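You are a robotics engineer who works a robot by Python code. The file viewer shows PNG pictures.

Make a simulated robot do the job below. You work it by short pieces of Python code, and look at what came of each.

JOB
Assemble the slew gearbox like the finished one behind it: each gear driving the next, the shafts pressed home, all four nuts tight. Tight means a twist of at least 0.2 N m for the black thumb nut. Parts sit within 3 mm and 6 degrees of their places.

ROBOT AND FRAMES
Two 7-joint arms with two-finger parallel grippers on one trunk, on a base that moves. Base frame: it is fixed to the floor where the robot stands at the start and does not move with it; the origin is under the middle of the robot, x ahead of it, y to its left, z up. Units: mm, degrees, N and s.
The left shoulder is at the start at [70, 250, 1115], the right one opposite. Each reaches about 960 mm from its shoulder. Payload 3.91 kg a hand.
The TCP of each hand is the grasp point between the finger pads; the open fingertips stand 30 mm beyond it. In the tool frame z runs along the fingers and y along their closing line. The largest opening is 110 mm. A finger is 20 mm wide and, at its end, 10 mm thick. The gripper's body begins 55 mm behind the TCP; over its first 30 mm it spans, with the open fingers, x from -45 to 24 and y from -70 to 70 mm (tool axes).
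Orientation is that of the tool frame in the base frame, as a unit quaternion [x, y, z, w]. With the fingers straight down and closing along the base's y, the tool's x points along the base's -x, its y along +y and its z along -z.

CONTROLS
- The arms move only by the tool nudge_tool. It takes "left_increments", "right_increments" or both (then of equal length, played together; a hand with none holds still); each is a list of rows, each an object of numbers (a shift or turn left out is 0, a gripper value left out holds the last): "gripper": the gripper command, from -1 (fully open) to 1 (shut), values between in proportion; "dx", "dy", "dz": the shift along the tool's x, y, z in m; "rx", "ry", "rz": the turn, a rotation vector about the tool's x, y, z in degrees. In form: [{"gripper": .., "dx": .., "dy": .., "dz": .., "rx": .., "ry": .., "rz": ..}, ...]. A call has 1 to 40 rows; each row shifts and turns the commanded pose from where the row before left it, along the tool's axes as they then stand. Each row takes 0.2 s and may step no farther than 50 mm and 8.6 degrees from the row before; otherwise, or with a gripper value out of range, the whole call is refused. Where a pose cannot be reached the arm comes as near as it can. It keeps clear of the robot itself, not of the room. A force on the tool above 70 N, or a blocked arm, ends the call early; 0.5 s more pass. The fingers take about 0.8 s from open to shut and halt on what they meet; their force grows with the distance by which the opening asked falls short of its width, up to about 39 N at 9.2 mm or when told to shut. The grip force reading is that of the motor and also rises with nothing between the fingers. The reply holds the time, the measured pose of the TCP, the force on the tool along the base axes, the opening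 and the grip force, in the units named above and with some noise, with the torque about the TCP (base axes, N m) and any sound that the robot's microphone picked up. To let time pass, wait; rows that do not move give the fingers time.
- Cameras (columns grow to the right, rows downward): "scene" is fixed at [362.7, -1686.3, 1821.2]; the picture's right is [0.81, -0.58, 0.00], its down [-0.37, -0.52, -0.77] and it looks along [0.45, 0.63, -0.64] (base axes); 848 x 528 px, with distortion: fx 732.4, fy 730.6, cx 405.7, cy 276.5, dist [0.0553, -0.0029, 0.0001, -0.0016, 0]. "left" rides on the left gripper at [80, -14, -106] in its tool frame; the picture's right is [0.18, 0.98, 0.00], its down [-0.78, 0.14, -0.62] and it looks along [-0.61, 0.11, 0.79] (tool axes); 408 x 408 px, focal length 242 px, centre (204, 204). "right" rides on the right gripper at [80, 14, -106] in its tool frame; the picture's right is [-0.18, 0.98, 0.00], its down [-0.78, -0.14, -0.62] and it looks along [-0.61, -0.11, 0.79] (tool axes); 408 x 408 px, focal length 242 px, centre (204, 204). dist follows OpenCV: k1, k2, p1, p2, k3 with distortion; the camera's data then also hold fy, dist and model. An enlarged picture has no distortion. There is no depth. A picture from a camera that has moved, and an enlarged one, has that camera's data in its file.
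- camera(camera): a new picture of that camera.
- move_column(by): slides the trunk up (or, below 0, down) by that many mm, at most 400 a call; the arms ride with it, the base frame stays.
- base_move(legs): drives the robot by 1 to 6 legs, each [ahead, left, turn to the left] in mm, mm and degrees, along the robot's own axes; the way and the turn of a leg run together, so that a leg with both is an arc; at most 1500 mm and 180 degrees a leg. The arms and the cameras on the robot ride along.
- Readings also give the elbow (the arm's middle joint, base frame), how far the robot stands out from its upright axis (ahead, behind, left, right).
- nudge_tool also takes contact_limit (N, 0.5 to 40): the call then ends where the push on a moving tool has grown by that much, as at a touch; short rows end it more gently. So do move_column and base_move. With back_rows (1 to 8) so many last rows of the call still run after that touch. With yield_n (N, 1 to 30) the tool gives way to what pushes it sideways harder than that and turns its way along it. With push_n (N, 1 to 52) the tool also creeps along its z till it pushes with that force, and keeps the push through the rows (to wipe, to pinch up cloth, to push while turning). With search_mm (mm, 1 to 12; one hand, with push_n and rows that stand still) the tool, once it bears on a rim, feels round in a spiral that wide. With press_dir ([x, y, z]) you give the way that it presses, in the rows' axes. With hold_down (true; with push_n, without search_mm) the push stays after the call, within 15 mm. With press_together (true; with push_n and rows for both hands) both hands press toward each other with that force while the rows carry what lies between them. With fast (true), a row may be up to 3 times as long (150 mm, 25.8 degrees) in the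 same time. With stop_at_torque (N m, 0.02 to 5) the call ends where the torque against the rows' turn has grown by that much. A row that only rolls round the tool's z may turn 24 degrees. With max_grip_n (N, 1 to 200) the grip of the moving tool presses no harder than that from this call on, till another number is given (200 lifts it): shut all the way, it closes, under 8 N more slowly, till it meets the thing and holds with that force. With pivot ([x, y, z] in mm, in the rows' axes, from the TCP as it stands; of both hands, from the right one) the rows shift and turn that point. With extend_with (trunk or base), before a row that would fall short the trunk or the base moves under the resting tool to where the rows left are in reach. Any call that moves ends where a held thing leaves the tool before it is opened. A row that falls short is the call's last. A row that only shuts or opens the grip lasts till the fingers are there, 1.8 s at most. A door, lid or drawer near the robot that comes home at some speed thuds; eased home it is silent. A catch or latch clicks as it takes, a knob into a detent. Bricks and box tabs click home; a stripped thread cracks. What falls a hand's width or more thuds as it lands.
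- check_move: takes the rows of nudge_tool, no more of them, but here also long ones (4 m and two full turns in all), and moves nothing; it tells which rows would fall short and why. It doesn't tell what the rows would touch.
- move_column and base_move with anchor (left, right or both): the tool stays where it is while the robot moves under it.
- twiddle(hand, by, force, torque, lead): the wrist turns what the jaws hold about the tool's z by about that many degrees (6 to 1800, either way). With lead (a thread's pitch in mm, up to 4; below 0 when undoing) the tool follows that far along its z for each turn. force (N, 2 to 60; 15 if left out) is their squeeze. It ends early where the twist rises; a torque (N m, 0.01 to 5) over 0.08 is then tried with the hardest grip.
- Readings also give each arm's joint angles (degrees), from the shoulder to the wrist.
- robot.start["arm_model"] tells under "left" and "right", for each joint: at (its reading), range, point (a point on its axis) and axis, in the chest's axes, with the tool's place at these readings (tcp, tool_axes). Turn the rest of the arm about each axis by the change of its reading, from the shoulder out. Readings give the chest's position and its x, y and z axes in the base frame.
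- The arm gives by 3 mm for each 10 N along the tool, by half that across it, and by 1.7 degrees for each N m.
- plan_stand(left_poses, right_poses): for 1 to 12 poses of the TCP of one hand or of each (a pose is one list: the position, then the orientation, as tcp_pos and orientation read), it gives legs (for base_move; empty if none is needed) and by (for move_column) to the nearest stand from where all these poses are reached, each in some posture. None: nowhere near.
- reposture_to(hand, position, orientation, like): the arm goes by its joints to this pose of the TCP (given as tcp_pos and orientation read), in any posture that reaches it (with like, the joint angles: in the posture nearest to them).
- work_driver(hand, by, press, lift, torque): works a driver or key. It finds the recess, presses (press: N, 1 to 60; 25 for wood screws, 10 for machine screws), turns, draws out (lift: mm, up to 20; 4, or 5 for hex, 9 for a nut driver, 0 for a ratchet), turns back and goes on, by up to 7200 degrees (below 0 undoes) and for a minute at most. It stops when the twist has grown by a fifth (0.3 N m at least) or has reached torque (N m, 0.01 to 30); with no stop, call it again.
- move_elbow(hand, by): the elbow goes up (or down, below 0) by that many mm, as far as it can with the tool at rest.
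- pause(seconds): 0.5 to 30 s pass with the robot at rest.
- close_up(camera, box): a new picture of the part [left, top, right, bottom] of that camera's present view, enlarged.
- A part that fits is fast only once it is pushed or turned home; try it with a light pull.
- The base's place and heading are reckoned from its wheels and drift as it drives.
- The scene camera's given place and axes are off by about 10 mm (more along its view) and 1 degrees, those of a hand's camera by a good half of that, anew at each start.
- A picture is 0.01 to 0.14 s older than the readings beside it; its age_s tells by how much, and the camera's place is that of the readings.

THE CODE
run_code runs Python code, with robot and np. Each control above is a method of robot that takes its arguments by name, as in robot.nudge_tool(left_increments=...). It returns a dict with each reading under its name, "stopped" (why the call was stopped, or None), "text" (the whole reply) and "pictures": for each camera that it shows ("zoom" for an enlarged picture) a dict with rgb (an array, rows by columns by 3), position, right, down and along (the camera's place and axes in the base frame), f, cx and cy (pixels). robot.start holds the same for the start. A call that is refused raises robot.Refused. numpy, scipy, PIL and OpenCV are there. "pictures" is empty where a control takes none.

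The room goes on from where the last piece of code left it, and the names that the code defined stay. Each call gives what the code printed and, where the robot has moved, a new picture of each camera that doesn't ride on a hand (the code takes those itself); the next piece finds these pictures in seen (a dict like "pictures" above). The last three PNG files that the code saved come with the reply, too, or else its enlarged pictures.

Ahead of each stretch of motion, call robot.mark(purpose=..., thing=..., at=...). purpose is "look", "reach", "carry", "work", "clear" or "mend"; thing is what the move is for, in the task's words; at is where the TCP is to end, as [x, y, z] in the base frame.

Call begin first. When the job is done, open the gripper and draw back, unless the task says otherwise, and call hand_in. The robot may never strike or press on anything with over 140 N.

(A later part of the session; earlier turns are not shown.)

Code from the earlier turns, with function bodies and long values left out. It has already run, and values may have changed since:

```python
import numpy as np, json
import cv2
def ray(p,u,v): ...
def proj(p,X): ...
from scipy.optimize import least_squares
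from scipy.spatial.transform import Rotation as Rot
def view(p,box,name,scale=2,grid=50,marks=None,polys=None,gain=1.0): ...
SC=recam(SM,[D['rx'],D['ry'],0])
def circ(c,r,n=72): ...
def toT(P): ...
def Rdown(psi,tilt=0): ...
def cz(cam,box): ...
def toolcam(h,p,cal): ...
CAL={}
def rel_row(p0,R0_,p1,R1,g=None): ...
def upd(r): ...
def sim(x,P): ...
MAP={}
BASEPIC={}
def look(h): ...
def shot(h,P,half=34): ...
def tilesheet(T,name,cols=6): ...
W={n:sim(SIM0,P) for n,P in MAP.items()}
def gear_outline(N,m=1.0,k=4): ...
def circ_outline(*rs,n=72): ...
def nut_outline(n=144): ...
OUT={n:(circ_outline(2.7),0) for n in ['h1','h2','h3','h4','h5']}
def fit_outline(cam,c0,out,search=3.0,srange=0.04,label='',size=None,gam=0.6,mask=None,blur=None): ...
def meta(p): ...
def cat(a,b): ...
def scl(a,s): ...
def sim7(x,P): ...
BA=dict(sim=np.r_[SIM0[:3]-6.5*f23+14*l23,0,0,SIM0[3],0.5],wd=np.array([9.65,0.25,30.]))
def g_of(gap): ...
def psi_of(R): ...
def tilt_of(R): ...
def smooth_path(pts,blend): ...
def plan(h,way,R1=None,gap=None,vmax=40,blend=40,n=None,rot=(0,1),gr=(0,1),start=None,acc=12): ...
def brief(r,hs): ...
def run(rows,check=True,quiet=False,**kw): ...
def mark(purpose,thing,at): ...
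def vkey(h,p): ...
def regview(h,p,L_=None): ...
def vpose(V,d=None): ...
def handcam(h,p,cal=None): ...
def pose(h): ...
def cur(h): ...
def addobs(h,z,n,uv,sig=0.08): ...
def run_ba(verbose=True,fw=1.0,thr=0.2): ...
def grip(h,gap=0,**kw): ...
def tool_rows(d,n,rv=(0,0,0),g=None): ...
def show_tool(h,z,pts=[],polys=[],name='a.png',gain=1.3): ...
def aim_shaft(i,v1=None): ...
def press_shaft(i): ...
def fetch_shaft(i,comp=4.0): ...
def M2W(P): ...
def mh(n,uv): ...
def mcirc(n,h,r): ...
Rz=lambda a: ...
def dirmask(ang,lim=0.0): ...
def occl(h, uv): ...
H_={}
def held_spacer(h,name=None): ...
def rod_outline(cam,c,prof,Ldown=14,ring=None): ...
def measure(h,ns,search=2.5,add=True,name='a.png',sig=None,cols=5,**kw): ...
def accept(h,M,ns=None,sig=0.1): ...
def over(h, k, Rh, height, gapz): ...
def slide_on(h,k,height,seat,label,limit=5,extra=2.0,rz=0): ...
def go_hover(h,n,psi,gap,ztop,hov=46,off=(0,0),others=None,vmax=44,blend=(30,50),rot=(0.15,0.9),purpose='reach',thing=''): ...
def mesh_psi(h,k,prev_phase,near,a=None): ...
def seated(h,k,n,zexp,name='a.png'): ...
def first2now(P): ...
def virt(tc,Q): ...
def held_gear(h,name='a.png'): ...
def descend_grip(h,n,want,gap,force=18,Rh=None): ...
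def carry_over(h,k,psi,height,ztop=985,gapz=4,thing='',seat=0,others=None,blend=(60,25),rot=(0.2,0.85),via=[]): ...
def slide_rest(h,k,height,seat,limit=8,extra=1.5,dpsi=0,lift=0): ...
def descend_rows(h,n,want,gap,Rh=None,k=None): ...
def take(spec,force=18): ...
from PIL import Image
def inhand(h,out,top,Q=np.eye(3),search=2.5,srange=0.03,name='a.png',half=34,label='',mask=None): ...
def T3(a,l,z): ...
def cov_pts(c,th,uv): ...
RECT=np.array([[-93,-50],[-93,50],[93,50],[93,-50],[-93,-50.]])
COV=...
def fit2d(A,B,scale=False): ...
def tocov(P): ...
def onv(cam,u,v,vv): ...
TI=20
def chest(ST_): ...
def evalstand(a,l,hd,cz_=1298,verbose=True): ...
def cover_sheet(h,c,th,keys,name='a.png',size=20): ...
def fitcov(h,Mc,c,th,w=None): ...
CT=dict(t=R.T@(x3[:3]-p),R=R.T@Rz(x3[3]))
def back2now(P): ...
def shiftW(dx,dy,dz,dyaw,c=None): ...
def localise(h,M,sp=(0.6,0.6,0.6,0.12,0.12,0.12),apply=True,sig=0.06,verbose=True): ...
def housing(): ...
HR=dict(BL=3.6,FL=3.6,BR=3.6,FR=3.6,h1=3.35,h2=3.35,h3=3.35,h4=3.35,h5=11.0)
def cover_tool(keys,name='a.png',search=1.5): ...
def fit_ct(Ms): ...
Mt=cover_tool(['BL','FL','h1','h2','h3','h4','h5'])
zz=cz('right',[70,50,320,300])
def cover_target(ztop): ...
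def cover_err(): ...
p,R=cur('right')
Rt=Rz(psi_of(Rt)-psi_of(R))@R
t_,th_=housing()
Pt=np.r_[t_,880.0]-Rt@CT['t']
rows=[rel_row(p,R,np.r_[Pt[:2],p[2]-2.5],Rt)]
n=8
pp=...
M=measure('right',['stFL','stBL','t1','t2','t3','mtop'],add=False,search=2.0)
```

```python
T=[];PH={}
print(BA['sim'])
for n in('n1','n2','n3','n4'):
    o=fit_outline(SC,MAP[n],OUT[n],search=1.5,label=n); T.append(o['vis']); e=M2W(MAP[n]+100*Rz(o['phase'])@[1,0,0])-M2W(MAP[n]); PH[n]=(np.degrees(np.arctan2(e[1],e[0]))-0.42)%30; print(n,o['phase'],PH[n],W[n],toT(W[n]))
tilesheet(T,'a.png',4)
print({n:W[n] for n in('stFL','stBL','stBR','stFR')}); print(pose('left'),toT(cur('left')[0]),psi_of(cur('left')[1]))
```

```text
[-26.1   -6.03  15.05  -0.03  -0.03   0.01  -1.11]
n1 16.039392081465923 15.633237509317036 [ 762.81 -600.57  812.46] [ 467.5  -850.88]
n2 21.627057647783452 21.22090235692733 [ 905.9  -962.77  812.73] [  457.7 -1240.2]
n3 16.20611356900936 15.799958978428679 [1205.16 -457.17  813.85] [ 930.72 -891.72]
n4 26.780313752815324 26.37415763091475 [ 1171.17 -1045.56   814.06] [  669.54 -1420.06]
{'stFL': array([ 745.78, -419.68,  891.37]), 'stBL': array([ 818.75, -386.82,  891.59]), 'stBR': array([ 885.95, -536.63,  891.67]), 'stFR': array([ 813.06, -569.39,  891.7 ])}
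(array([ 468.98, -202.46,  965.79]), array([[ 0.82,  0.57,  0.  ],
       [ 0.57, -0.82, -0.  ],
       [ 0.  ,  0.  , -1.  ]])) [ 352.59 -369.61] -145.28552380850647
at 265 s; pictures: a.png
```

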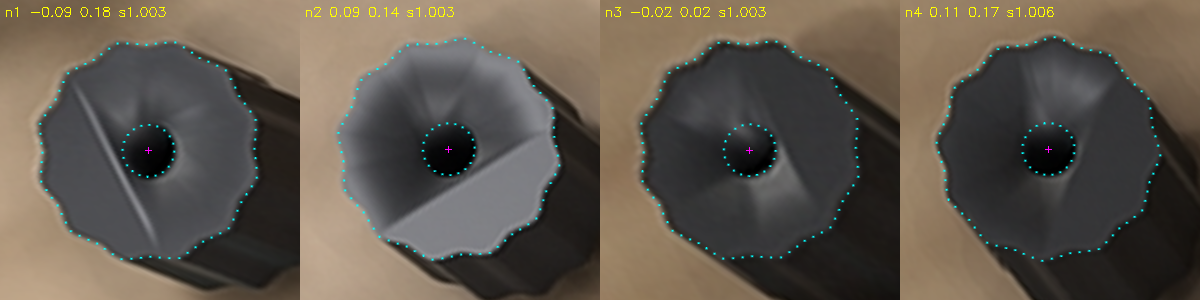

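```python
mark('clear','clear cover',cur('right')[0]+[0,0,60])
r=run({'right':[dict(gripper=g_of(108))]},check=False)
p,R=pose('right'); tg=W['n2']+[0,0,46]
mark('reach','black thumb nut',W['n2']+[0,0,21])
rr=plan('right',[[p[0],p[1],968],[tg[0],tg[1],960],tg],Rdown(-53.8),gap=40,blend=[45,60],rot=(0.1,0.75),gr=(0.3,0.8),vmax=42,acc=9)
pl,Rl=pose('left'); PSL=-150; Rh=Rdown(PSL); top=H_['left']['top']; NH_=12.4
tl=W['stFL']+[0,0,5+NH_]-Rh@top
rl=plan('left',[[tl[0],tl[1],972],tl],Rh,blend=30,vmax=40,acc=9)
k=max(len(rr)-len(rl),6); print(len(rr),len(rl),k)
rl=[dict(dx=0.)]*k+rl
def trace(h,rows):
    pp,RR=cur(h); out=[]
    for row in rows:
        pp=pp+RR@np.array([row.get('dx',0),row.get('dy',0),row.get('dz',0)])*1000; RR=RR@Rot.from_rotvec([row.get('rx',0),row.get('ry',0),row.get('rz',0)],degrees=True).as_matrix(); out.append(pp)
    return np.array(out)
a_,b_=trace('right',rr),trace('left',rl); m=min(len(a_),len(b_)); print('min TCP distance',np.linalg.norm(a_[:m]-b_[:m],axis=1).min())
r=run({'right':rr,'left':rl})
Image.fromarray(np.hstack([BASEPIC['left']['rgb'],BASEPIC['right']['rgb']])).resize((1632,816),Image.LANCZOS).save('b.png')
Mr=measure('right',['n2'],add=False,name='c.png',search=4); print(Mr['n2']['d'],Mr['n2']['phase'],Mr['n2']['scale'])
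Ml=measure('left',['stBL','t1','t2','t3','mtop'],add=False,search=2.5)
for n,o in Ml.items(): print(n,o['d'])
```

```text
t=265.1 stopped=None
 right: F=[-0.2, 0.2, 0.2] T=[-0.01, 0.03, 0.02] gap=107.6 gf=0.1 q=[72.9, -0.4, -103.8, 88.7, -101.8, 95.4, 16.7] el=[991.6, -671.8, 1175.7]
 extra: {'left_mean force': [-0.05, -0.18, 0.11], 'right_mean force': [-0.31, -0.07, -0.33], "right joints allow a turn about the tool's z of": [160.0, -190.0]}
  right pose [ 799.52 -443.28  903.07] psi -66.20 tilt [  8.   -17.97]
20 14 6
min TCP distance 410.8193301394591
Traceback (most recent call last):
  File "code121", line 17, in <module>
    r=run({'right':rr,'left':rl})
  File "code30", line 45, in run
    if 'short' in c['text'] and 'would fall short' in c['text']: raise RuntimeError(c['text'])
                                                                 ^^^^^^^^^^^^^^^^^^^^^^^^^^^^^
RuntimeError: right hand would fall short: row 11, 12, 13, 14, 15, 16 (row 11: joint 4 at its end (1 is at the shoulder); short by 7.0 mm and 0.0 degrees; another posture of the arm reaches the last pose; with extend_with the robot looks for a place from which the rows are in reach)
at 265 s; pictures: scene
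```

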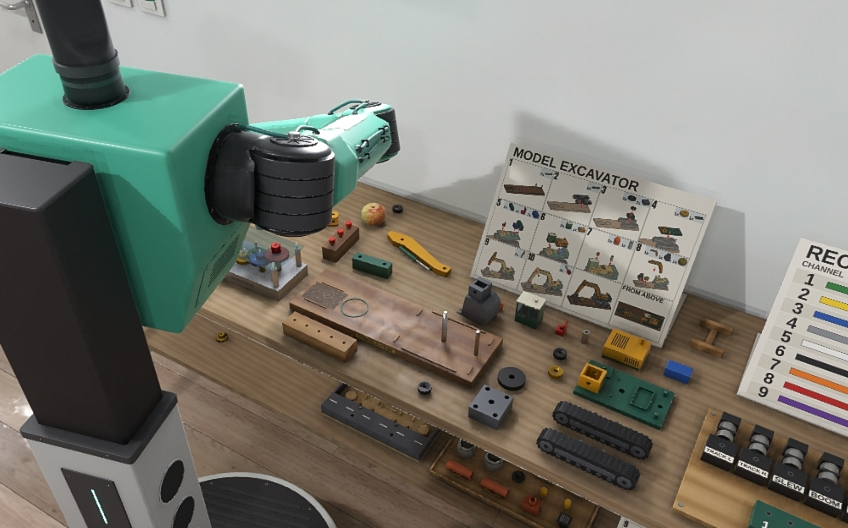

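```python
p,R=pose('right'); tg=W['n2']+[0,0,46]
way=[[p[0],p[1],955],T3(545,-880,955),T3(505,-1080,888),[tg[0],tg[1],884],tg]
rr=plan('right',way,Rdown(-53.8),gap=40,blend=[35,60,60,22],rot=(0.1,0.6),gr=(0.2,0.6),vmax=40,acc=8)
rl=plan('left',[[tl[0],tl[1],972],tl],Rh,blend=30,vmax=40,acc=9)
k=max(len(rr)-len(rl),6); rl=[dict(dx=0.)]*k+rl
a_=trace('right',rr); print(np.c_[[toT(q) for q in a_],a_[:,2]].round())
print(robot.check_move(right_increments=rr)['text'])
```

```text
[[  563.  -720.   911.]
 [  563.  -721.   927.]
 [  562.  -731.   948.]
 [  558.  -761.   955.]
 [  554.  -800.   955.]
 [  549.  -840.   954.]
 [  544.  -879.   950.]
 [  537.  -917.   942.]
 [  530.  -955.   930.]
 [  523.  -992.   918.]
 [  515. -1029.   905.]
 [  507. -1066.   895.]
 [  497. -1104.   889.]
 [  487. -1142.   886.]
 [  475. -1180.   885.]
 [  466. -1211.   885.]
 [  460. -1233.   880.]
 [  458. -1240.   867.]
 [  458. -1240.   859.]]
every row is in reach
at 265 s; pictures: scene
```

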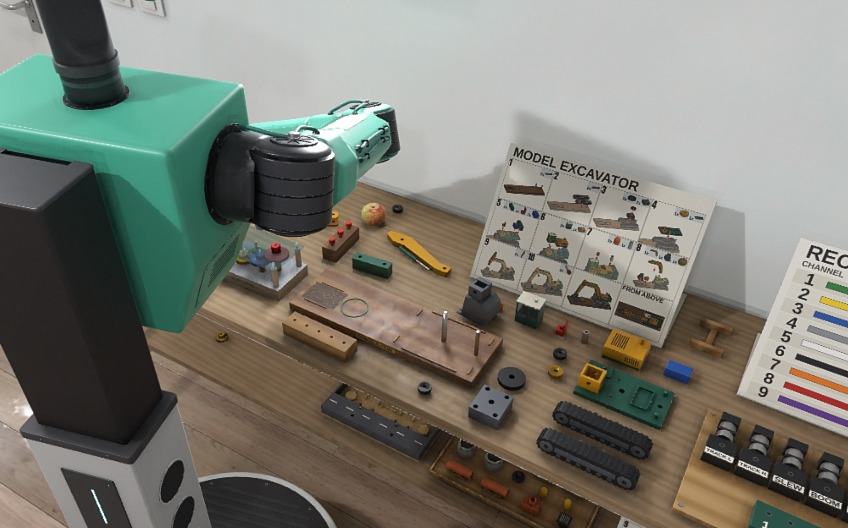

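```python
mark('reach','black thumb nut',W['n2']+[0,0,21])
r=run({'right':rr,'left':rl})
Image.fromarray(np.hstack([BASEPIC['left']['rgb'],BASEPIC['right']['rgb']])).resize((1632,816),Image.LANCZOS).save('b.png')
Mr=measure('right',['n2'],add=False,name='c.png',search=4); print(Mr['n2']['d'],Mr['n2']['phase'],Mr['n2']['scale'])
Ml=measure('left',['stBL','t1','t2','t3','mtop'],add=False,search=2.5)
for n,o in Ml.items(): print(n,o['d'])
```

```text
t=270.3 stopped=None
 right: F=[0.5, -0.2, -0.4] T=[-0.01, -0.02, -0.03] gap=40.6 gf=0.1 q=[61.7, 92.4, -123.5, 136.5, -143.2, 51.3, -25.0] el=[946.8, -1241.6, 1287.7]
 left: F=[1.1, 0.2, 0.1] T=[0.01, 0.01, 0.01] gap=24.5 gf=15.2 q=[53.4, 38.5, -80.0, 123.1, -121.2, 93.8, 73.5] el=[463.5, -183.4, 1108.0]
 extra: {"left joints allow a turn about the tool's z of": [260.0, -110.0], "right joints allow a turn about the tool's z of": [200.0, -140.0]}
  right pose [ 905.48 -963.07  855.1 ] psi -53.82 tilt [0.   0.39]
  left pose [ 747.73 -420.23  929.78] psi -149.80 tilt [-0.03  0.09]
[-0.77  0.74  0.  ] 20.84385638795184 1.0089220993289514
stBL [-0.27  0.56  0.  ]
t1 [-0.2   1.01  0.  ]
t2 [-0.12  1.01  0.  ]
t3 [-0.25  1.07  0.  ]
mtop [0.07 1.04 0.  ]
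at 270 s; pictures: scene, b.png, c.png, a.png
```

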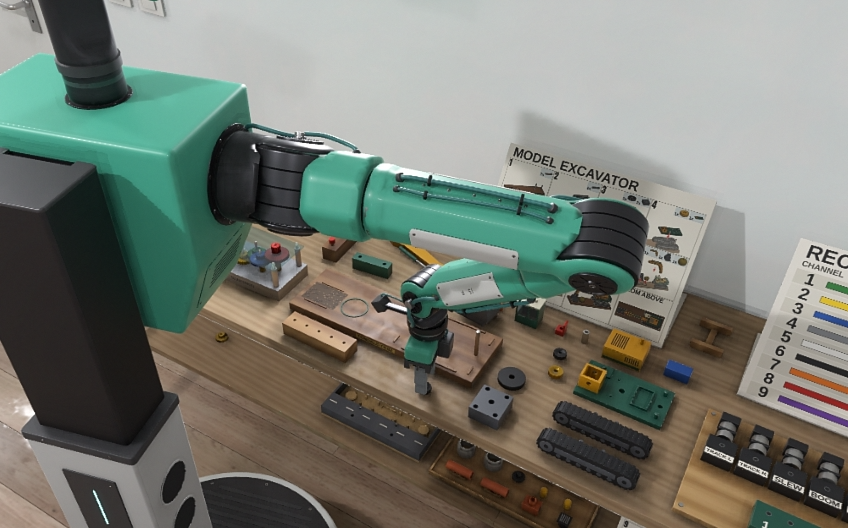

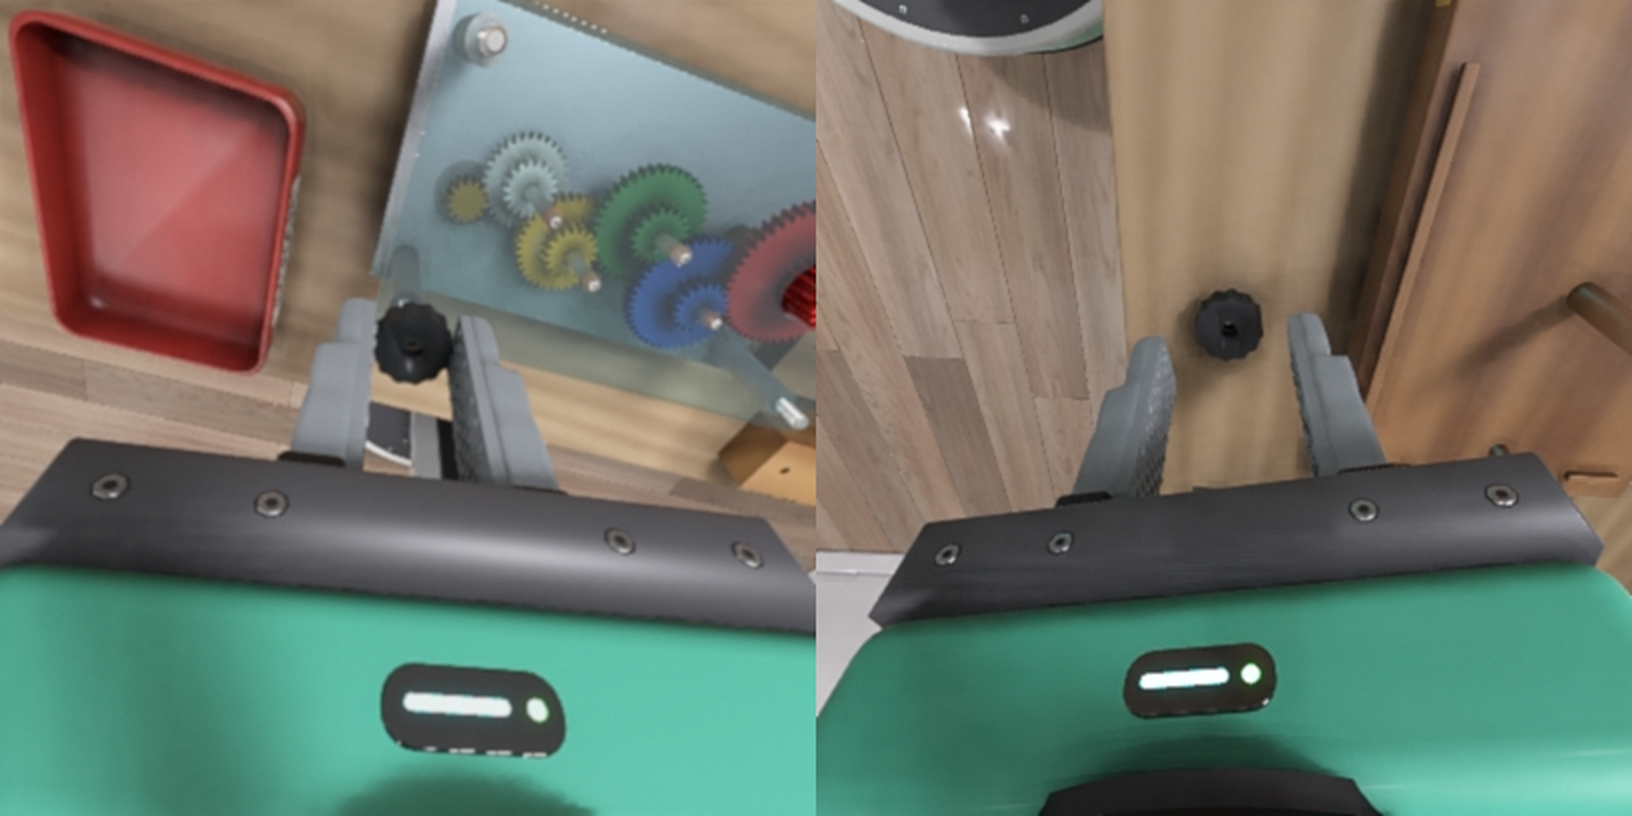

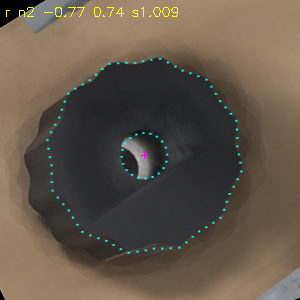

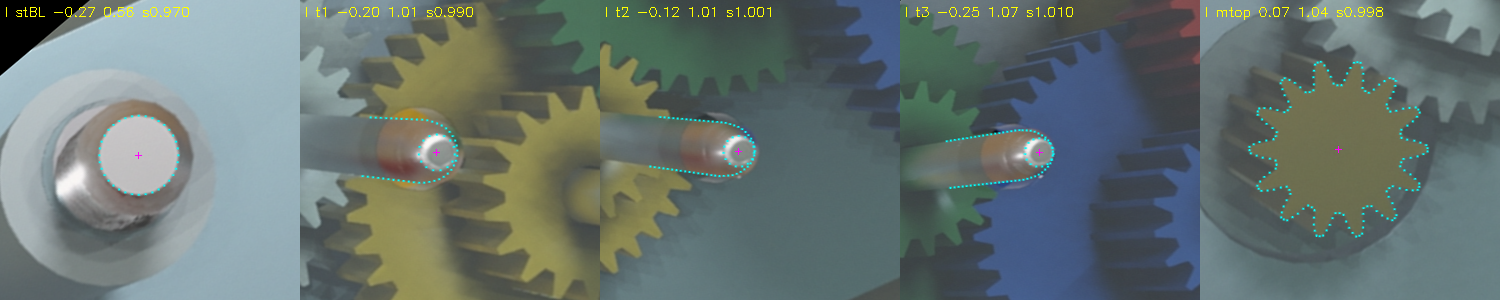

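```python
localise('left',Ml)
o=inhand('left',OUT['n1'],H_['left']['top'],name='b.png'); print(o['tool'],o['scale'],o['phase'])
p,R=cur('left'); print('nut-stud',p+R@o['tool']-W['stFL'],tilt_of(R))
z=Mr['n2']['z']; c=handcam('right',z)
view(z,[0,0,408,408],'a.png',2,grid=0,polys=[proj(c,circ(Mr['n2']['c'],12.95)),proj(c,circ(Mr['n2']['c'],3.25))],gain=2.2);
```

```text
view d [ 0.27 -0.5   0.77 -0.14  0.11  0.01] sd [0.1  0.14 0.21 0.11 0.1  0.06] max res 0.17
[-0.45  0.29 20.87] 1.0118058931472622 12.288290497524192
nut-stud [ 1.92 -1.53 18.3 ] [-0.14 -0.04]
at 270 s; pictures: b.png, a.png
```

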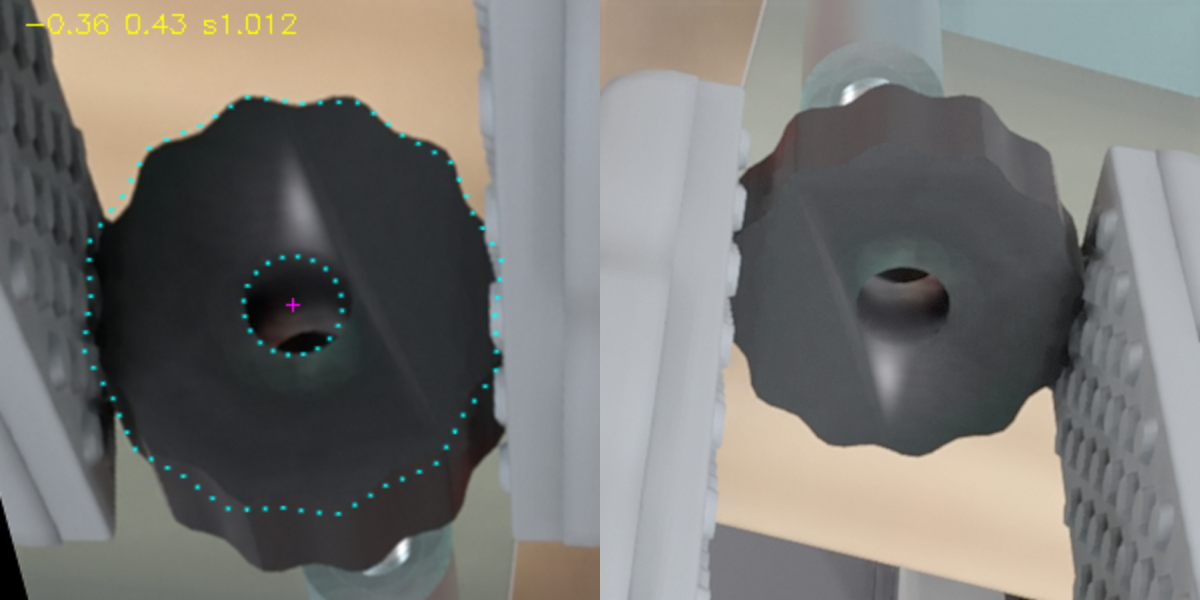

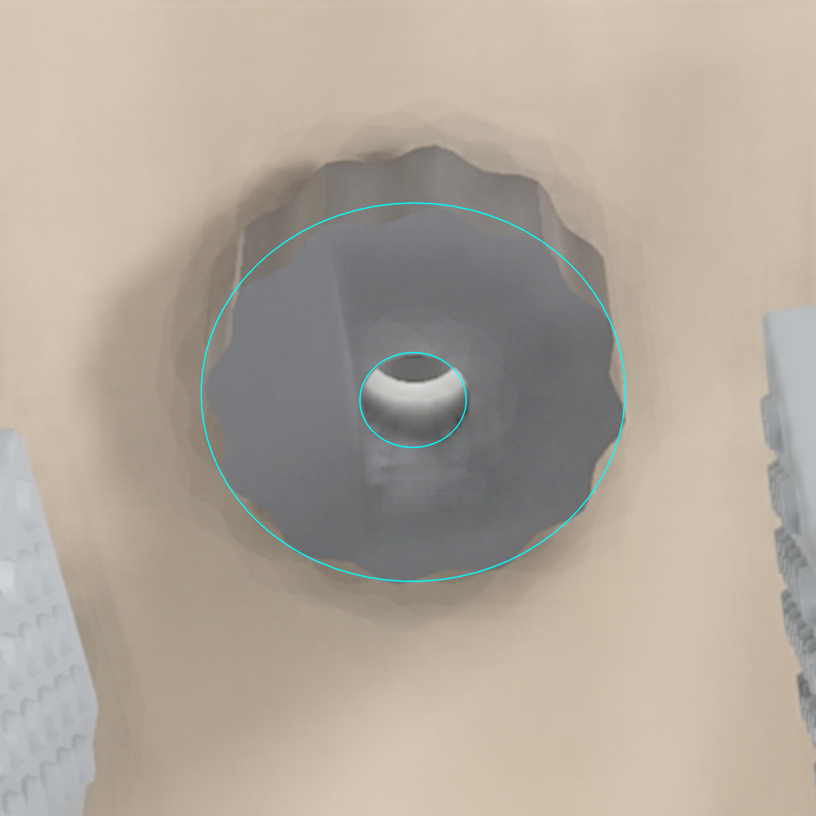

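```python
def nut_mask(ang):
    u=np.array([np.cos(np.radians(ang)),np.sin(np.radians(ang))])
    return lambda Q:np.where(np.linalg.norm(Q,axis=1)<5,1.5,((Q@u)/np.linalg.norm(Q,axis=1)>0.3)*1.0)
NUT=((OUT['n1'][0][0]*np.where(np.linalg.norm(OUT['n1'][0][0],axis=1)<5,3.35/np.linalg.norm(OUT['n1'][0][0],axis=1),0.996)[:,None],OUT['n1'][0][1]),12)
def bright(z,g=2.0):
    z=dict(z); z['rgb']=(255*(np.asarray(z['rgb'])/255.)**(1/g)).astype(np.uint8); return z
def nut_in(h,name='b.png'):
    top=H_[h]['top']; tc0=toolcam(h,BASEPIC[h],CAL[h]); u,v=np.round(proj(tc0,top)); z=bright(cz(h,[u-34,v-34,u+34,v+34]),1.5); F=np.diag([-1.,1,-1])
    o=fit_outline(virt(toolcam(h,z,CAL[h]),F),F@top,NUT,search=1.5,srange=0.002,mask=nut_mask(0)); o['tool']=F@o['c']
    if name: Image.fromarray(cv2.resize(o['vis'],(600,600))).save(name)
    return o
def nut_at(h,c,name='c.png',search=2.5):
    z=shot(h,c); cam=handcam(h,bright(z,1.5)); d=np.asarray(c)-cam['position']
    o=fit_outline(cam,c,NUT,search=search,srange=0.002,mask=nut_mask(np.degrees(np.arctan2(d[1],d[0])))); o['z']=z; o['d']=o['c']-c
    if name: Image.fromarray(cv2.resize(o['vis'],(600,600))).save(name)
    return o
o=nut_in('left'); print(o['tool'],o['phase'])
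p,R=cur('left'); print('nut-stud',p+R@o['tool']-W['stFL'])
o2=nut_at('right',W['n2']); print(o2['d'],o2['phase'])
```

```text
[-0.72 -0.04 20.87] 15.042273630051342
nut-stud [ 1.51 -1.39 18.3 ]
[-0.59  0.59  0.  ] 22.453140851508767
at 270 s; pictures: b.png, c.png
```

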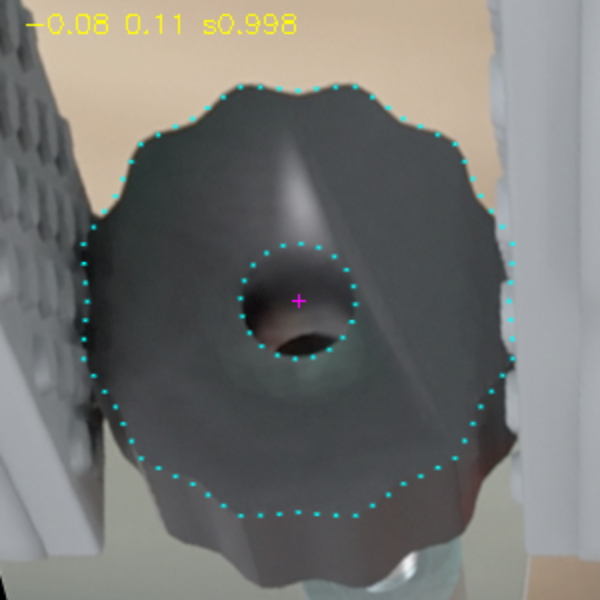

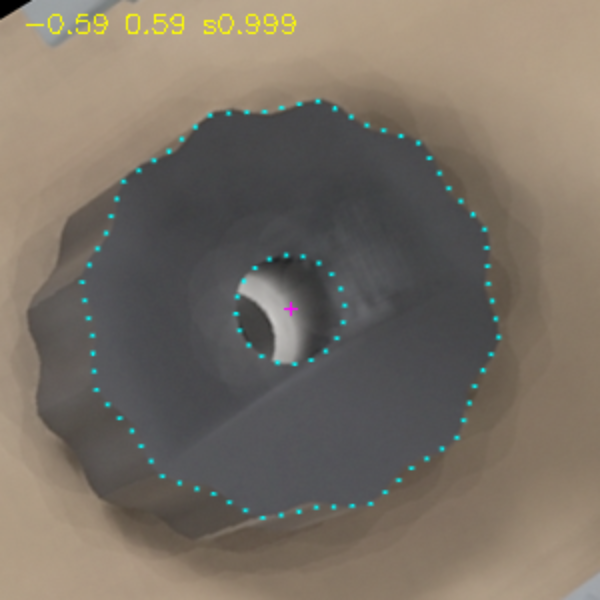

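```python
H_['left']['top']=o['tool']; W['n2']=o2['c'].copy()
p,R=cur('left'); e=W['stFL']+[0,0,NH_+3.0]-(p+R@H_['left']['top'])
rl=tool_rows(R.T@e,2)
rr=descend_rows('right','n2',[0,0,21.0],38,Rdown(-52.8))
r=run({'right':rr,'left':rl},check=False); assert not r['stopped']
o2=nut_at('right',W['n2'],name=None); pa,Ra=cur('right'); print('nut in right tool',Ra.T@(o2['c']-pa))
r=run({'right':[dict(gripper=1.0)]},check=False,max_grip_n=18)
p,R=cur('right'); H_['right']=dict(n='n2',top=np.array([0,0,((Ra.T@(W['n2']-pa))[2]+(R.T@(W['n2']-p))[2])/2]))
o2=nut_in('right','c.png'); print(o2['tool'],o2['phase']); H_['right']['top']=o2['tool']
look('left'); Ml=measure('left',['stBL','t1','t2','t3','mtop'],add=False,search=2.5); localise('left',Ml)
p,R=cur('left'); print('nut-stud',p+R@H_['left']['top']-W['stFL'])
```

```text
right move [ -0.17   0.89 -21.37]
t=271.3 stopped=None
 right: F=[-1.0, -0.3, 0.6] T=[0.0, 0.03, -0.03] gap=38.1 gf=0.1 q=[60.0, 88.8, -124.4, 133.9, -145.7, 50.4, -22.2] el=[957.6, -1228.0, 1275.1]
 left: F=[-0.3, 0.8, -0.2] T=[-0.01, 0.0, 0.01] gap=24.5 gf=15.0 q=[53.1, 38.8, -80.1, 123.1, -121.5, 93.5, 73.3] el=[463.8, -181.2, 1108.0]
 extra: {"left joints allow a turn about the tool's z of": [260.0, -110.0], "right joints allow a turn about the tool's z of": [190.0, -150.0]}
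  right pose [ 905.71 -962.3   835.04] psi -53.08 tilt [ 0.01 -0.35]
  left pose [ 746.24 -419.69  927.43] psi -149.77 tilt [0.01 0.18]
nut in right tool [-0.6  -0.07 22.31]
t=272.5 stopped=None
 right: F=[-0.7, 0.0, 0.7] T=[0.0, 0.01, -0.02] gap=24.6 gf=15.2 q=[60.0, 89.0, -124.3, 133.8, -145.5, 50.0, -22.5] el=[959.4, -1230.1, 1275.2]
 extra: {'left_mean force': [0.05, -0.03, -0.17], 'right_mean force': [-0.06, -0.1, 0.2], "right joints allow a turn about the tool's z of": [190.0, -150.0]}
  right pose [ 905.6  -962.12  835.09] psi -53.02 tilt [-0.05 -0.05]
[-0.92 -0.03 22.34] 14.158283383504555
view d [ 0.19  0.5   0.51 -0.12  0.13  0.02] sd [0.1  0.14 0.22 0.11 0.11 0.06] max res 0.2
nut-stud [-0.05  0.26 15.7 ]
at 273 s; pictures: scene, c.png, a.png
```

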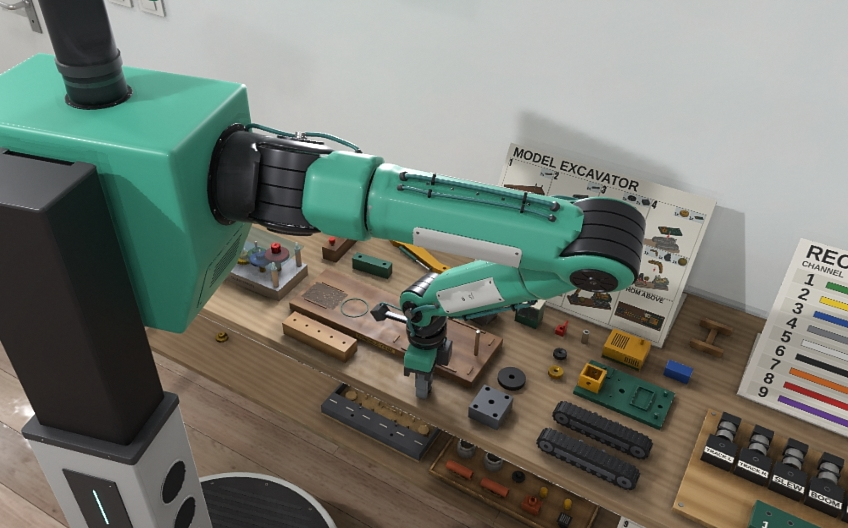

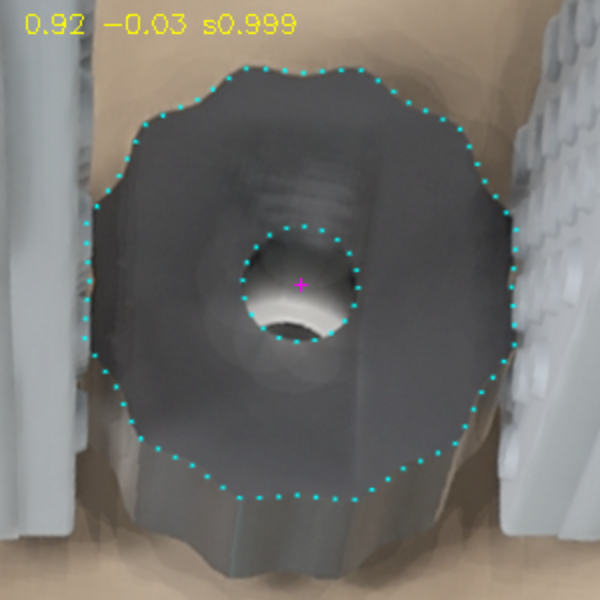

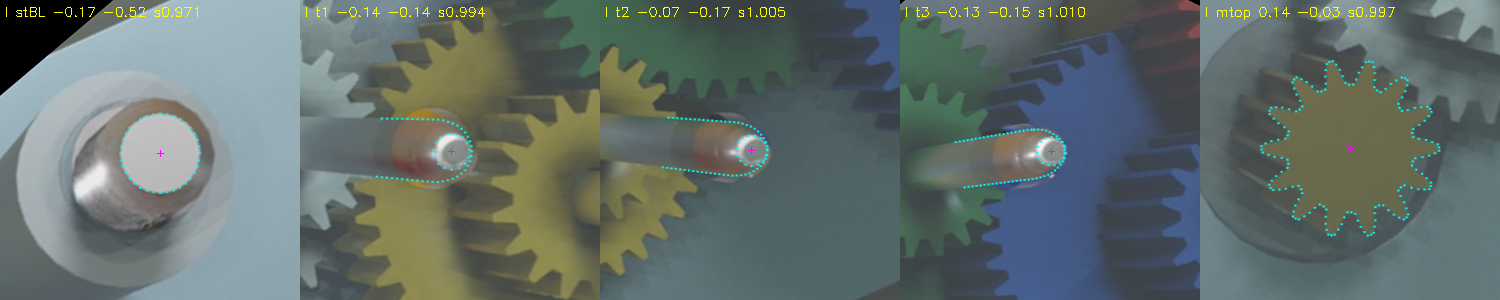

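```python
p,R=cur('left'); mark('carry','black thumb nut',p-[0,0,7])
r=run({'left':tool_rows(R.T@[0,-0.15,-11],8)},check=False,contact_limit=4)
def nut_state(h,st,ns,name='a.png'):
    Ml=measure(h,ns,add=False,search=2.0,name=name); localise(h,Ml); o=nut_in(h,'b.png')
    p,R=cur(h); X=p+R@o['tool']; print('in hand',o['tool'],round(o['phase'],1),'nut top - stud top',X-W[st],'z',round(X[2],2),'tcp',p); return o
o=nut_state('left','stFL',['stBL','t1','t2','t3','mtop'])
```

```text
t=274.4 stopped=stopped in row 7 (left hand): the force on the tool changed by as much as was asked; the commanded pose now lies on the row's line, as far along as the tool got
 left: F=[0.4, 1.2, -1.1] T=[0.02, 0.03, 0.03] gap=24.5 gf=15.1 q=[52.5, 38.7, -80.6, 122.5, -122.4, 92.8, 73.0] el=[460.4, -182.4, 1105.3]
 extra: {"left joints allow a turn about the tool's z of": [260.0, -120.0], 'stopped in row 7 (left hand)': "the force on the tool changed by as much as was asked; the commanded pose now lies on the row's line, as far along as the tool got"}
  left pose [ 745.91 -419.35  918.86] psi -149.75 tilt [0.   0.15]
view d [ 0.59  0.    0.91 -0.12  0.12 -0.04] sd [0.09 0.13 0.21 0.11 0.11 0.06] max res 0.2
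in hand [-0.68 -0.05 20.87] 14.7 nut top - stud top [0.07 0.04 7.53] z 898.9 tcp [ 746.51 -419.35  919.78]
at 274 s; pictures: scene, a.png, b.png
```

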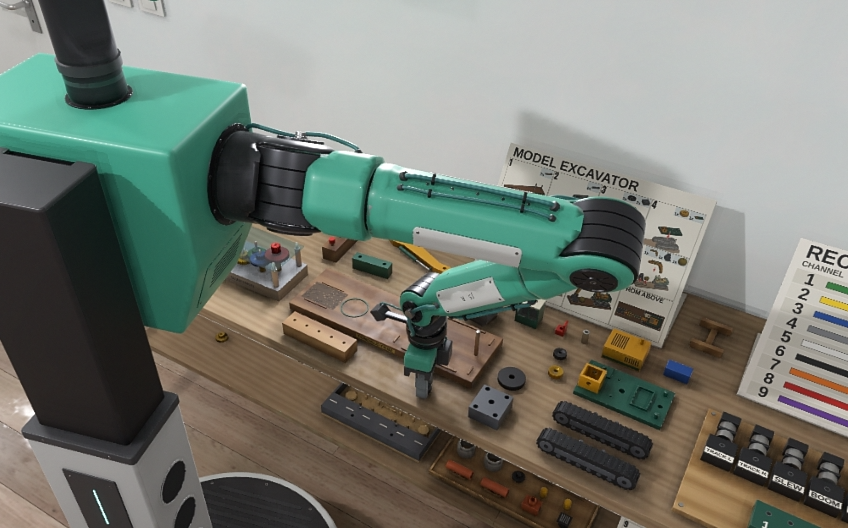

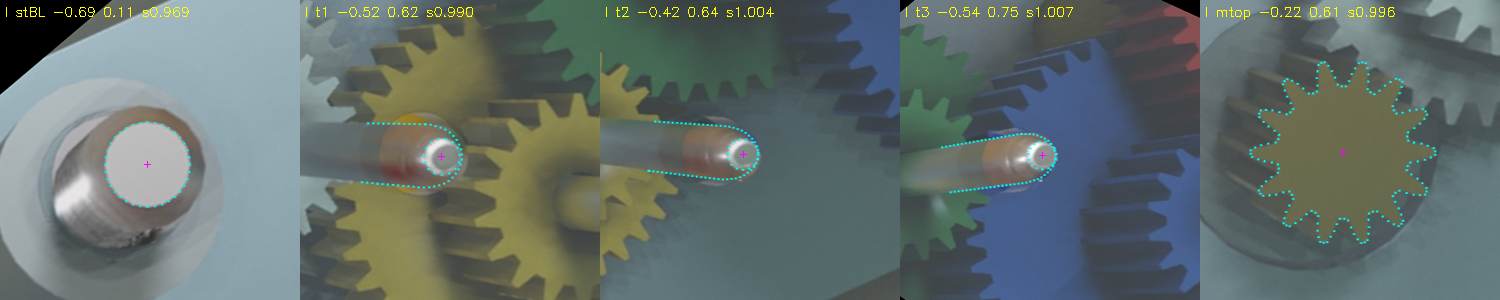

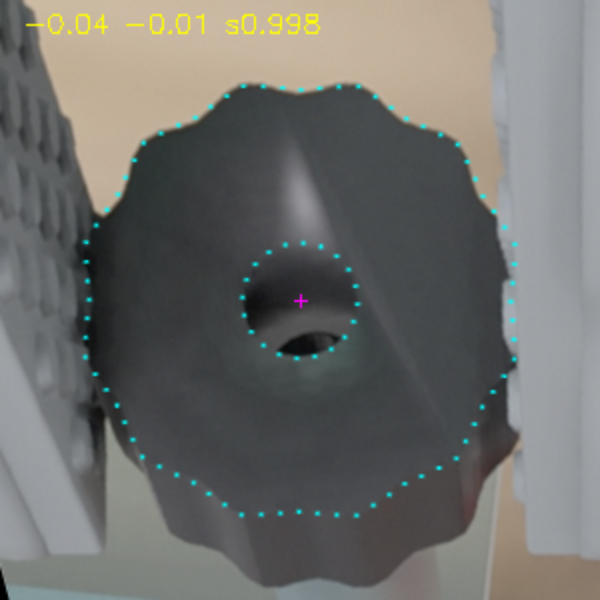

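```python
mark('work','black thumb nut',cur('left')[0]-[0,0,4])
r=upd(robot.twiddle(hand='left',by=720,force=15,torque=0.32,lead=1.0)); print(r['text'])
look('left'); print(cur('left')[0],psi_of(cur('left')[1]))
Image.fromarray(BASEPIC['left']['rgb']).resize((816,816),Image.LANCZOS).save('c.png')
```

```text
t: 311.1
left_tcp_pos: [745.3, -419.8, 917.8]
left_orientation: [-0.254, 0.967, 0.0, 0.001]
left_force: [0.6, 0.0, -0.5]
left_mean force: [0.15, 0.36, 0.05]
left_torque: [0.04, 0.01, 0.0]
left_finger_gap: 38.3
left_gripper_force: 0.0
left_joint angles: [66.0, 39.0, -96.1, 122.4, -117.6, 82.7, -101.9]
left_elbow: [486.5, -160.4, 1167.4]
right_tcp_pos: [905.9, -962.0, 835.6]
right_orientation: [0.446, 0.895, -0.001, 0.0]
right_force: [-0.7, 1.1, 0.4]
right_mean force: [-0.09, 0.11, 0.01]
right_torque: [0.01, -0.03, -0.02]
right_finger_gap: 24.6
right_gripper_force: 15.4
right_joint angles: [60.0, 89.0, -124.3, 133.9, -145.5, 50.0, -22.6]
right_elbow: [959.4, -1230.1, 1275.2]
trunk travel left (down, up): [-734.0, 206.0]
robot x, y, heading: [495.8, -765.2, 37.7]
stands out: [459.0, 290.0, 557.0, 725.0]
chest position: [499.5, -766.3, 1298.4]
chest axes: [[0.7915, 0.6112, -0.0024], [-0.6112, 0.7915, 0.001], [0.0025, 0.0007, 1.0]]
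fingers rolled: 720.0
strokes: 5
[ 745.39 -419.94  917.58] 29.50265114004609
at 311 s; pictures: scene, c.png
```

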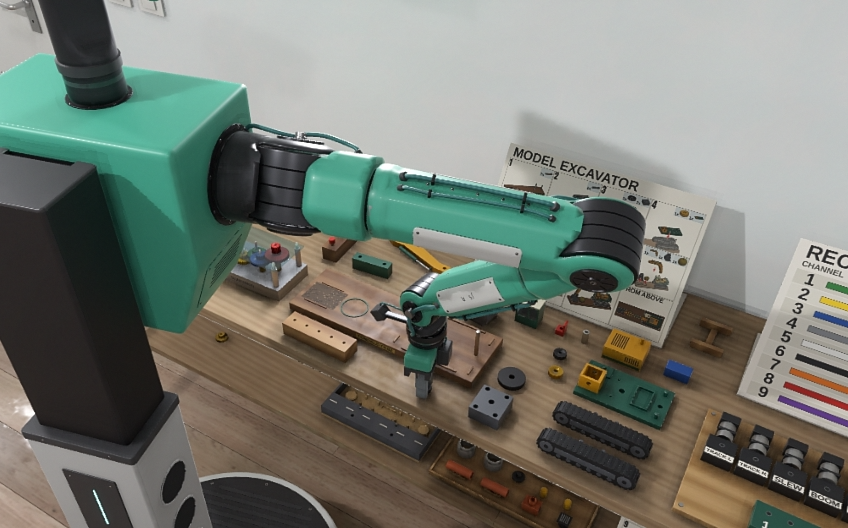

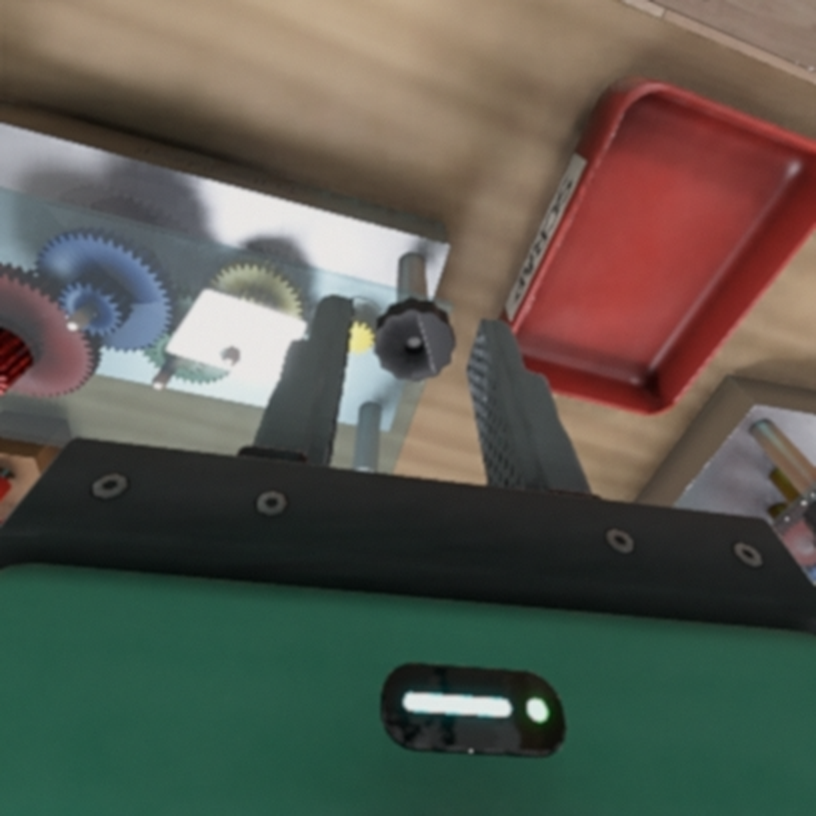

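```python
def nut_height(h,st,z0,name='b.png'):
    c=np.r_[W[st][:2],z0]
    for i in range(2):
        o=nut_at(h,c,name=name,search=2.0); cam=handcam(h,o['z']); o_,d=ray(cam,*o['uv'])
        s=((W[st][:2]-o_[:2])@d[:2])/(d[:2]@d[:2]); X=o_+s*d; c=np.r_[W[st][:2],X[2]]
    print('nut top z %.2f'%X[2],'side',(X-c)[:2],'phase %.1f'%o['phase']); return X[2],o
Ml=measure('left',['t2','t3','t4','mtop'],add=False,search=2.0); localise('left',Ml)
zt,o=nut_height('left','stFL',897)
view(o['z'],[0,0,408,408],'c.png',2,grid=0,gain=1.6);
```

```text
view d [ 0.82  0.08 -0.37 -0.2   0.01  0.07] sd [0.22 0.17 0.23 0.12 0.11 0.1 ] max res 0.21
nut top z 895.59 side [ 0.04 -0.04] phase 14.4
at 311 s; pictures: a.png, b.png, c.png
```

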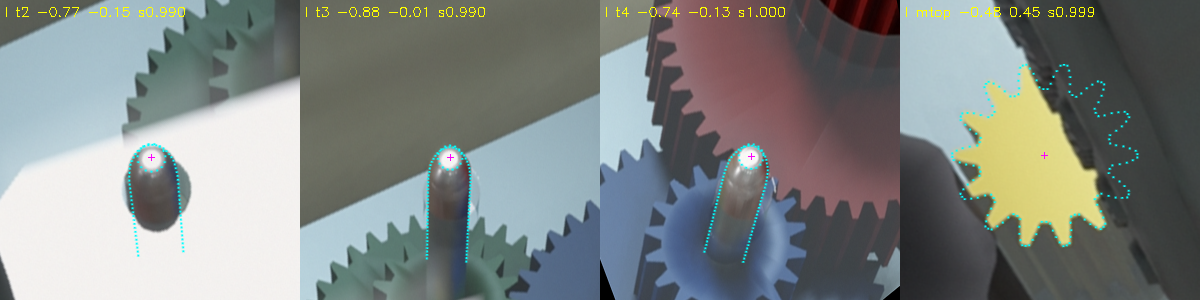

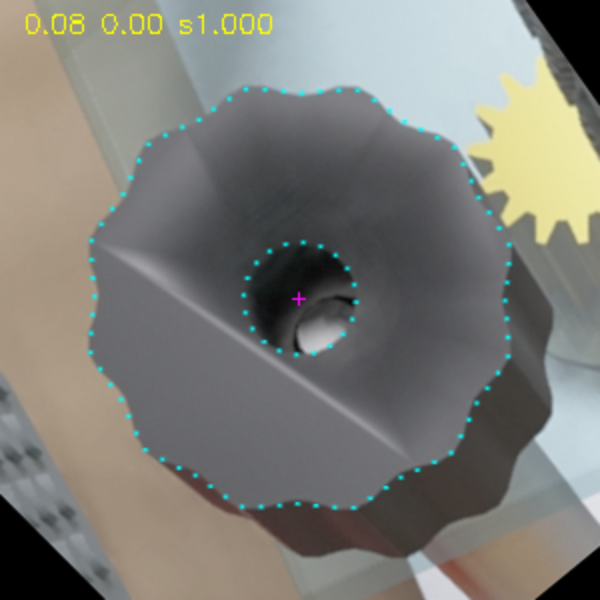

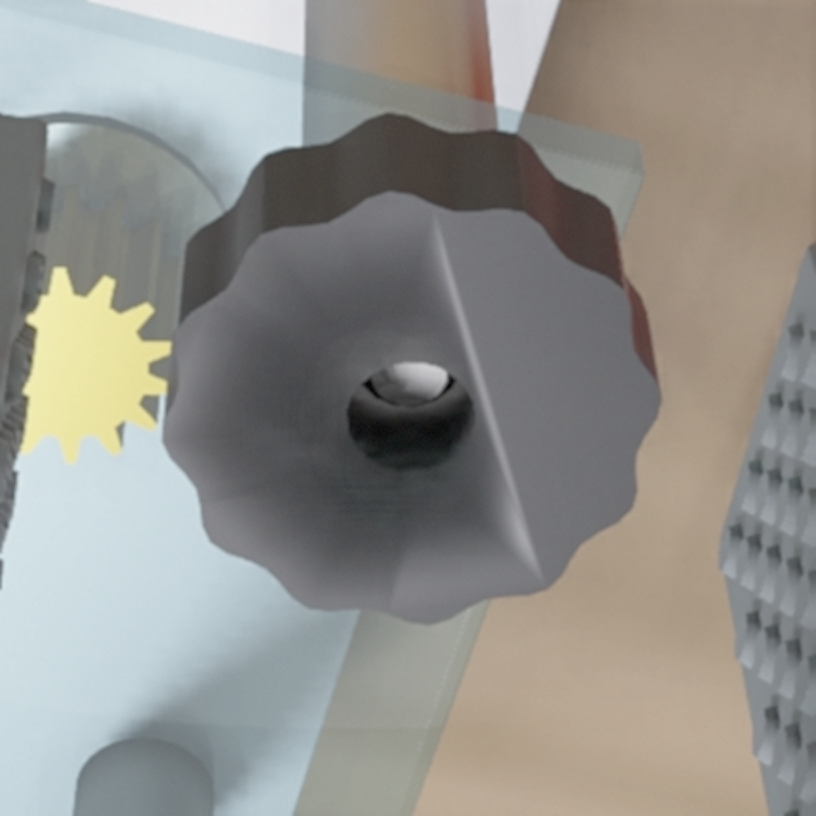

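```python
mark('work','black thumb nut',cur('left')[0]-[0,0,2])
r=upd(robot.twiddle(hand='left',by=900,force=15,torque=0.32,lead=1.5)); print(brief(r,['left']))
look('left'); print(cur('left')[0],psi_of(cur('left')[1]))
Image.fromarray(BASEPIC['left']['rgb']).resize((816,816),Image.LANCZOS).save('c.png')
```

```text
t=373.3 stopped=the twist at the wrist rose to the torque asked for
 left: F=[0.2, -0.7, -0.3] T=[-0.02, -0.02, 0.0] gap=38.7 gf=0.1 q=[69.6, 38.8, -100.3, 122.4, -116.2, 79.3, -151.4] el=[492.9, -155.9, 1182.5]
 extra: {'left_mean force': [0.01, 0.21, -0.02], 'right_mean force': [-0.17, -0.1, 0.01], 'fingers rolled': 740.0, 'strokes': 7}
[ 744.54 -420.52  917.04] -21.042803890354023
at 373 s; pictures: scene, c.png
```

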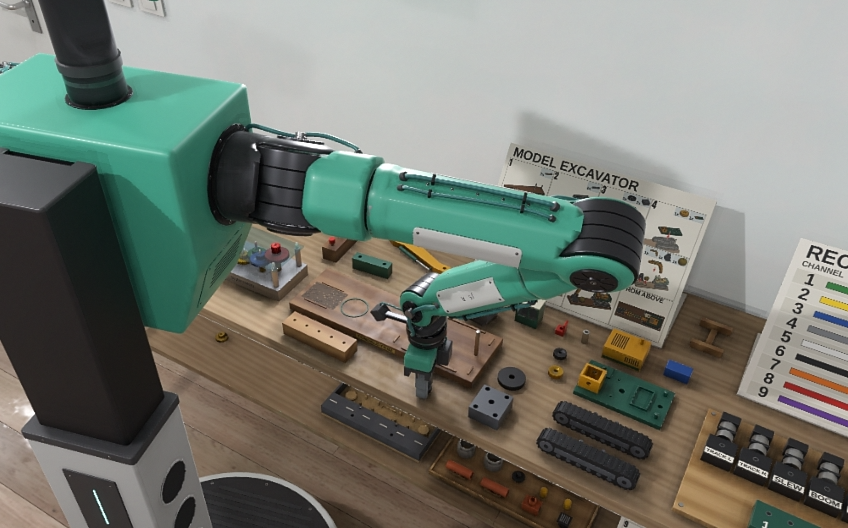

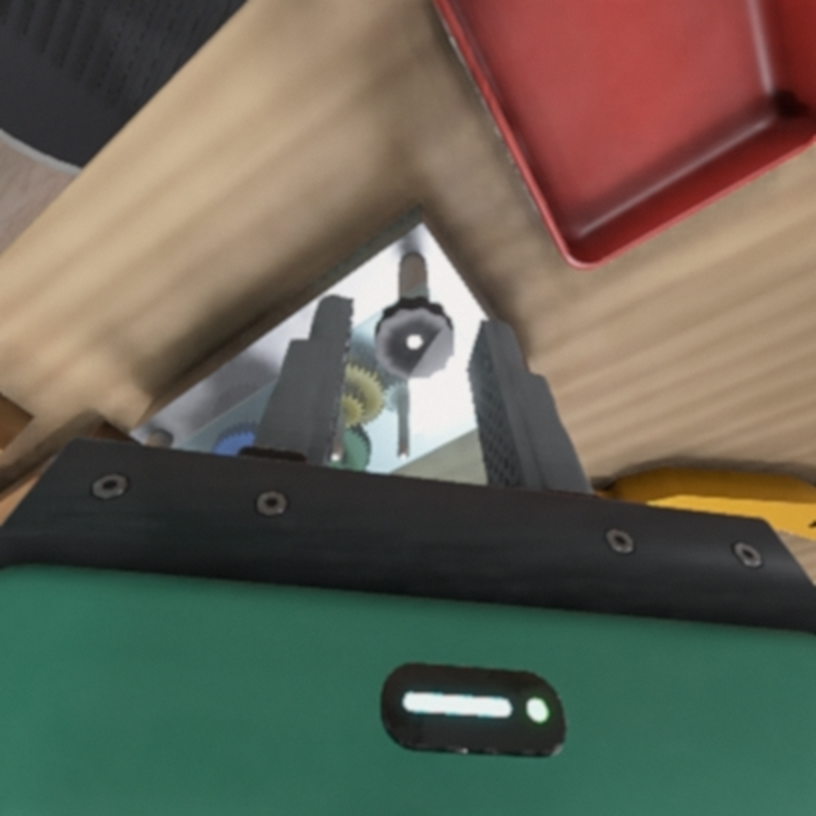

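```python
Ml=measure('left',['t1','t2'],add=False,search=2.5); localise('left',Ml)
zt,o=nut_height('left','stFL',894)
c=handcam('left',o['z'])
view(o['z'],[0,0,408,408],'c.png',2,grid=0,gain=1.2,polys=[proj(c,circ(W['stFL'],2.2))]);
```

```text
view d [ 0.7   0.5   0.11  0.04 -0.02 -0.  ] sd [0.39 0.19 0.41 0.12 0.12 0.11] max res 0.07
nut top z 893.52 side [-0.01 -0.07] phase 7.6
at 373 s; pictures: a.png, b.png, c.png
```

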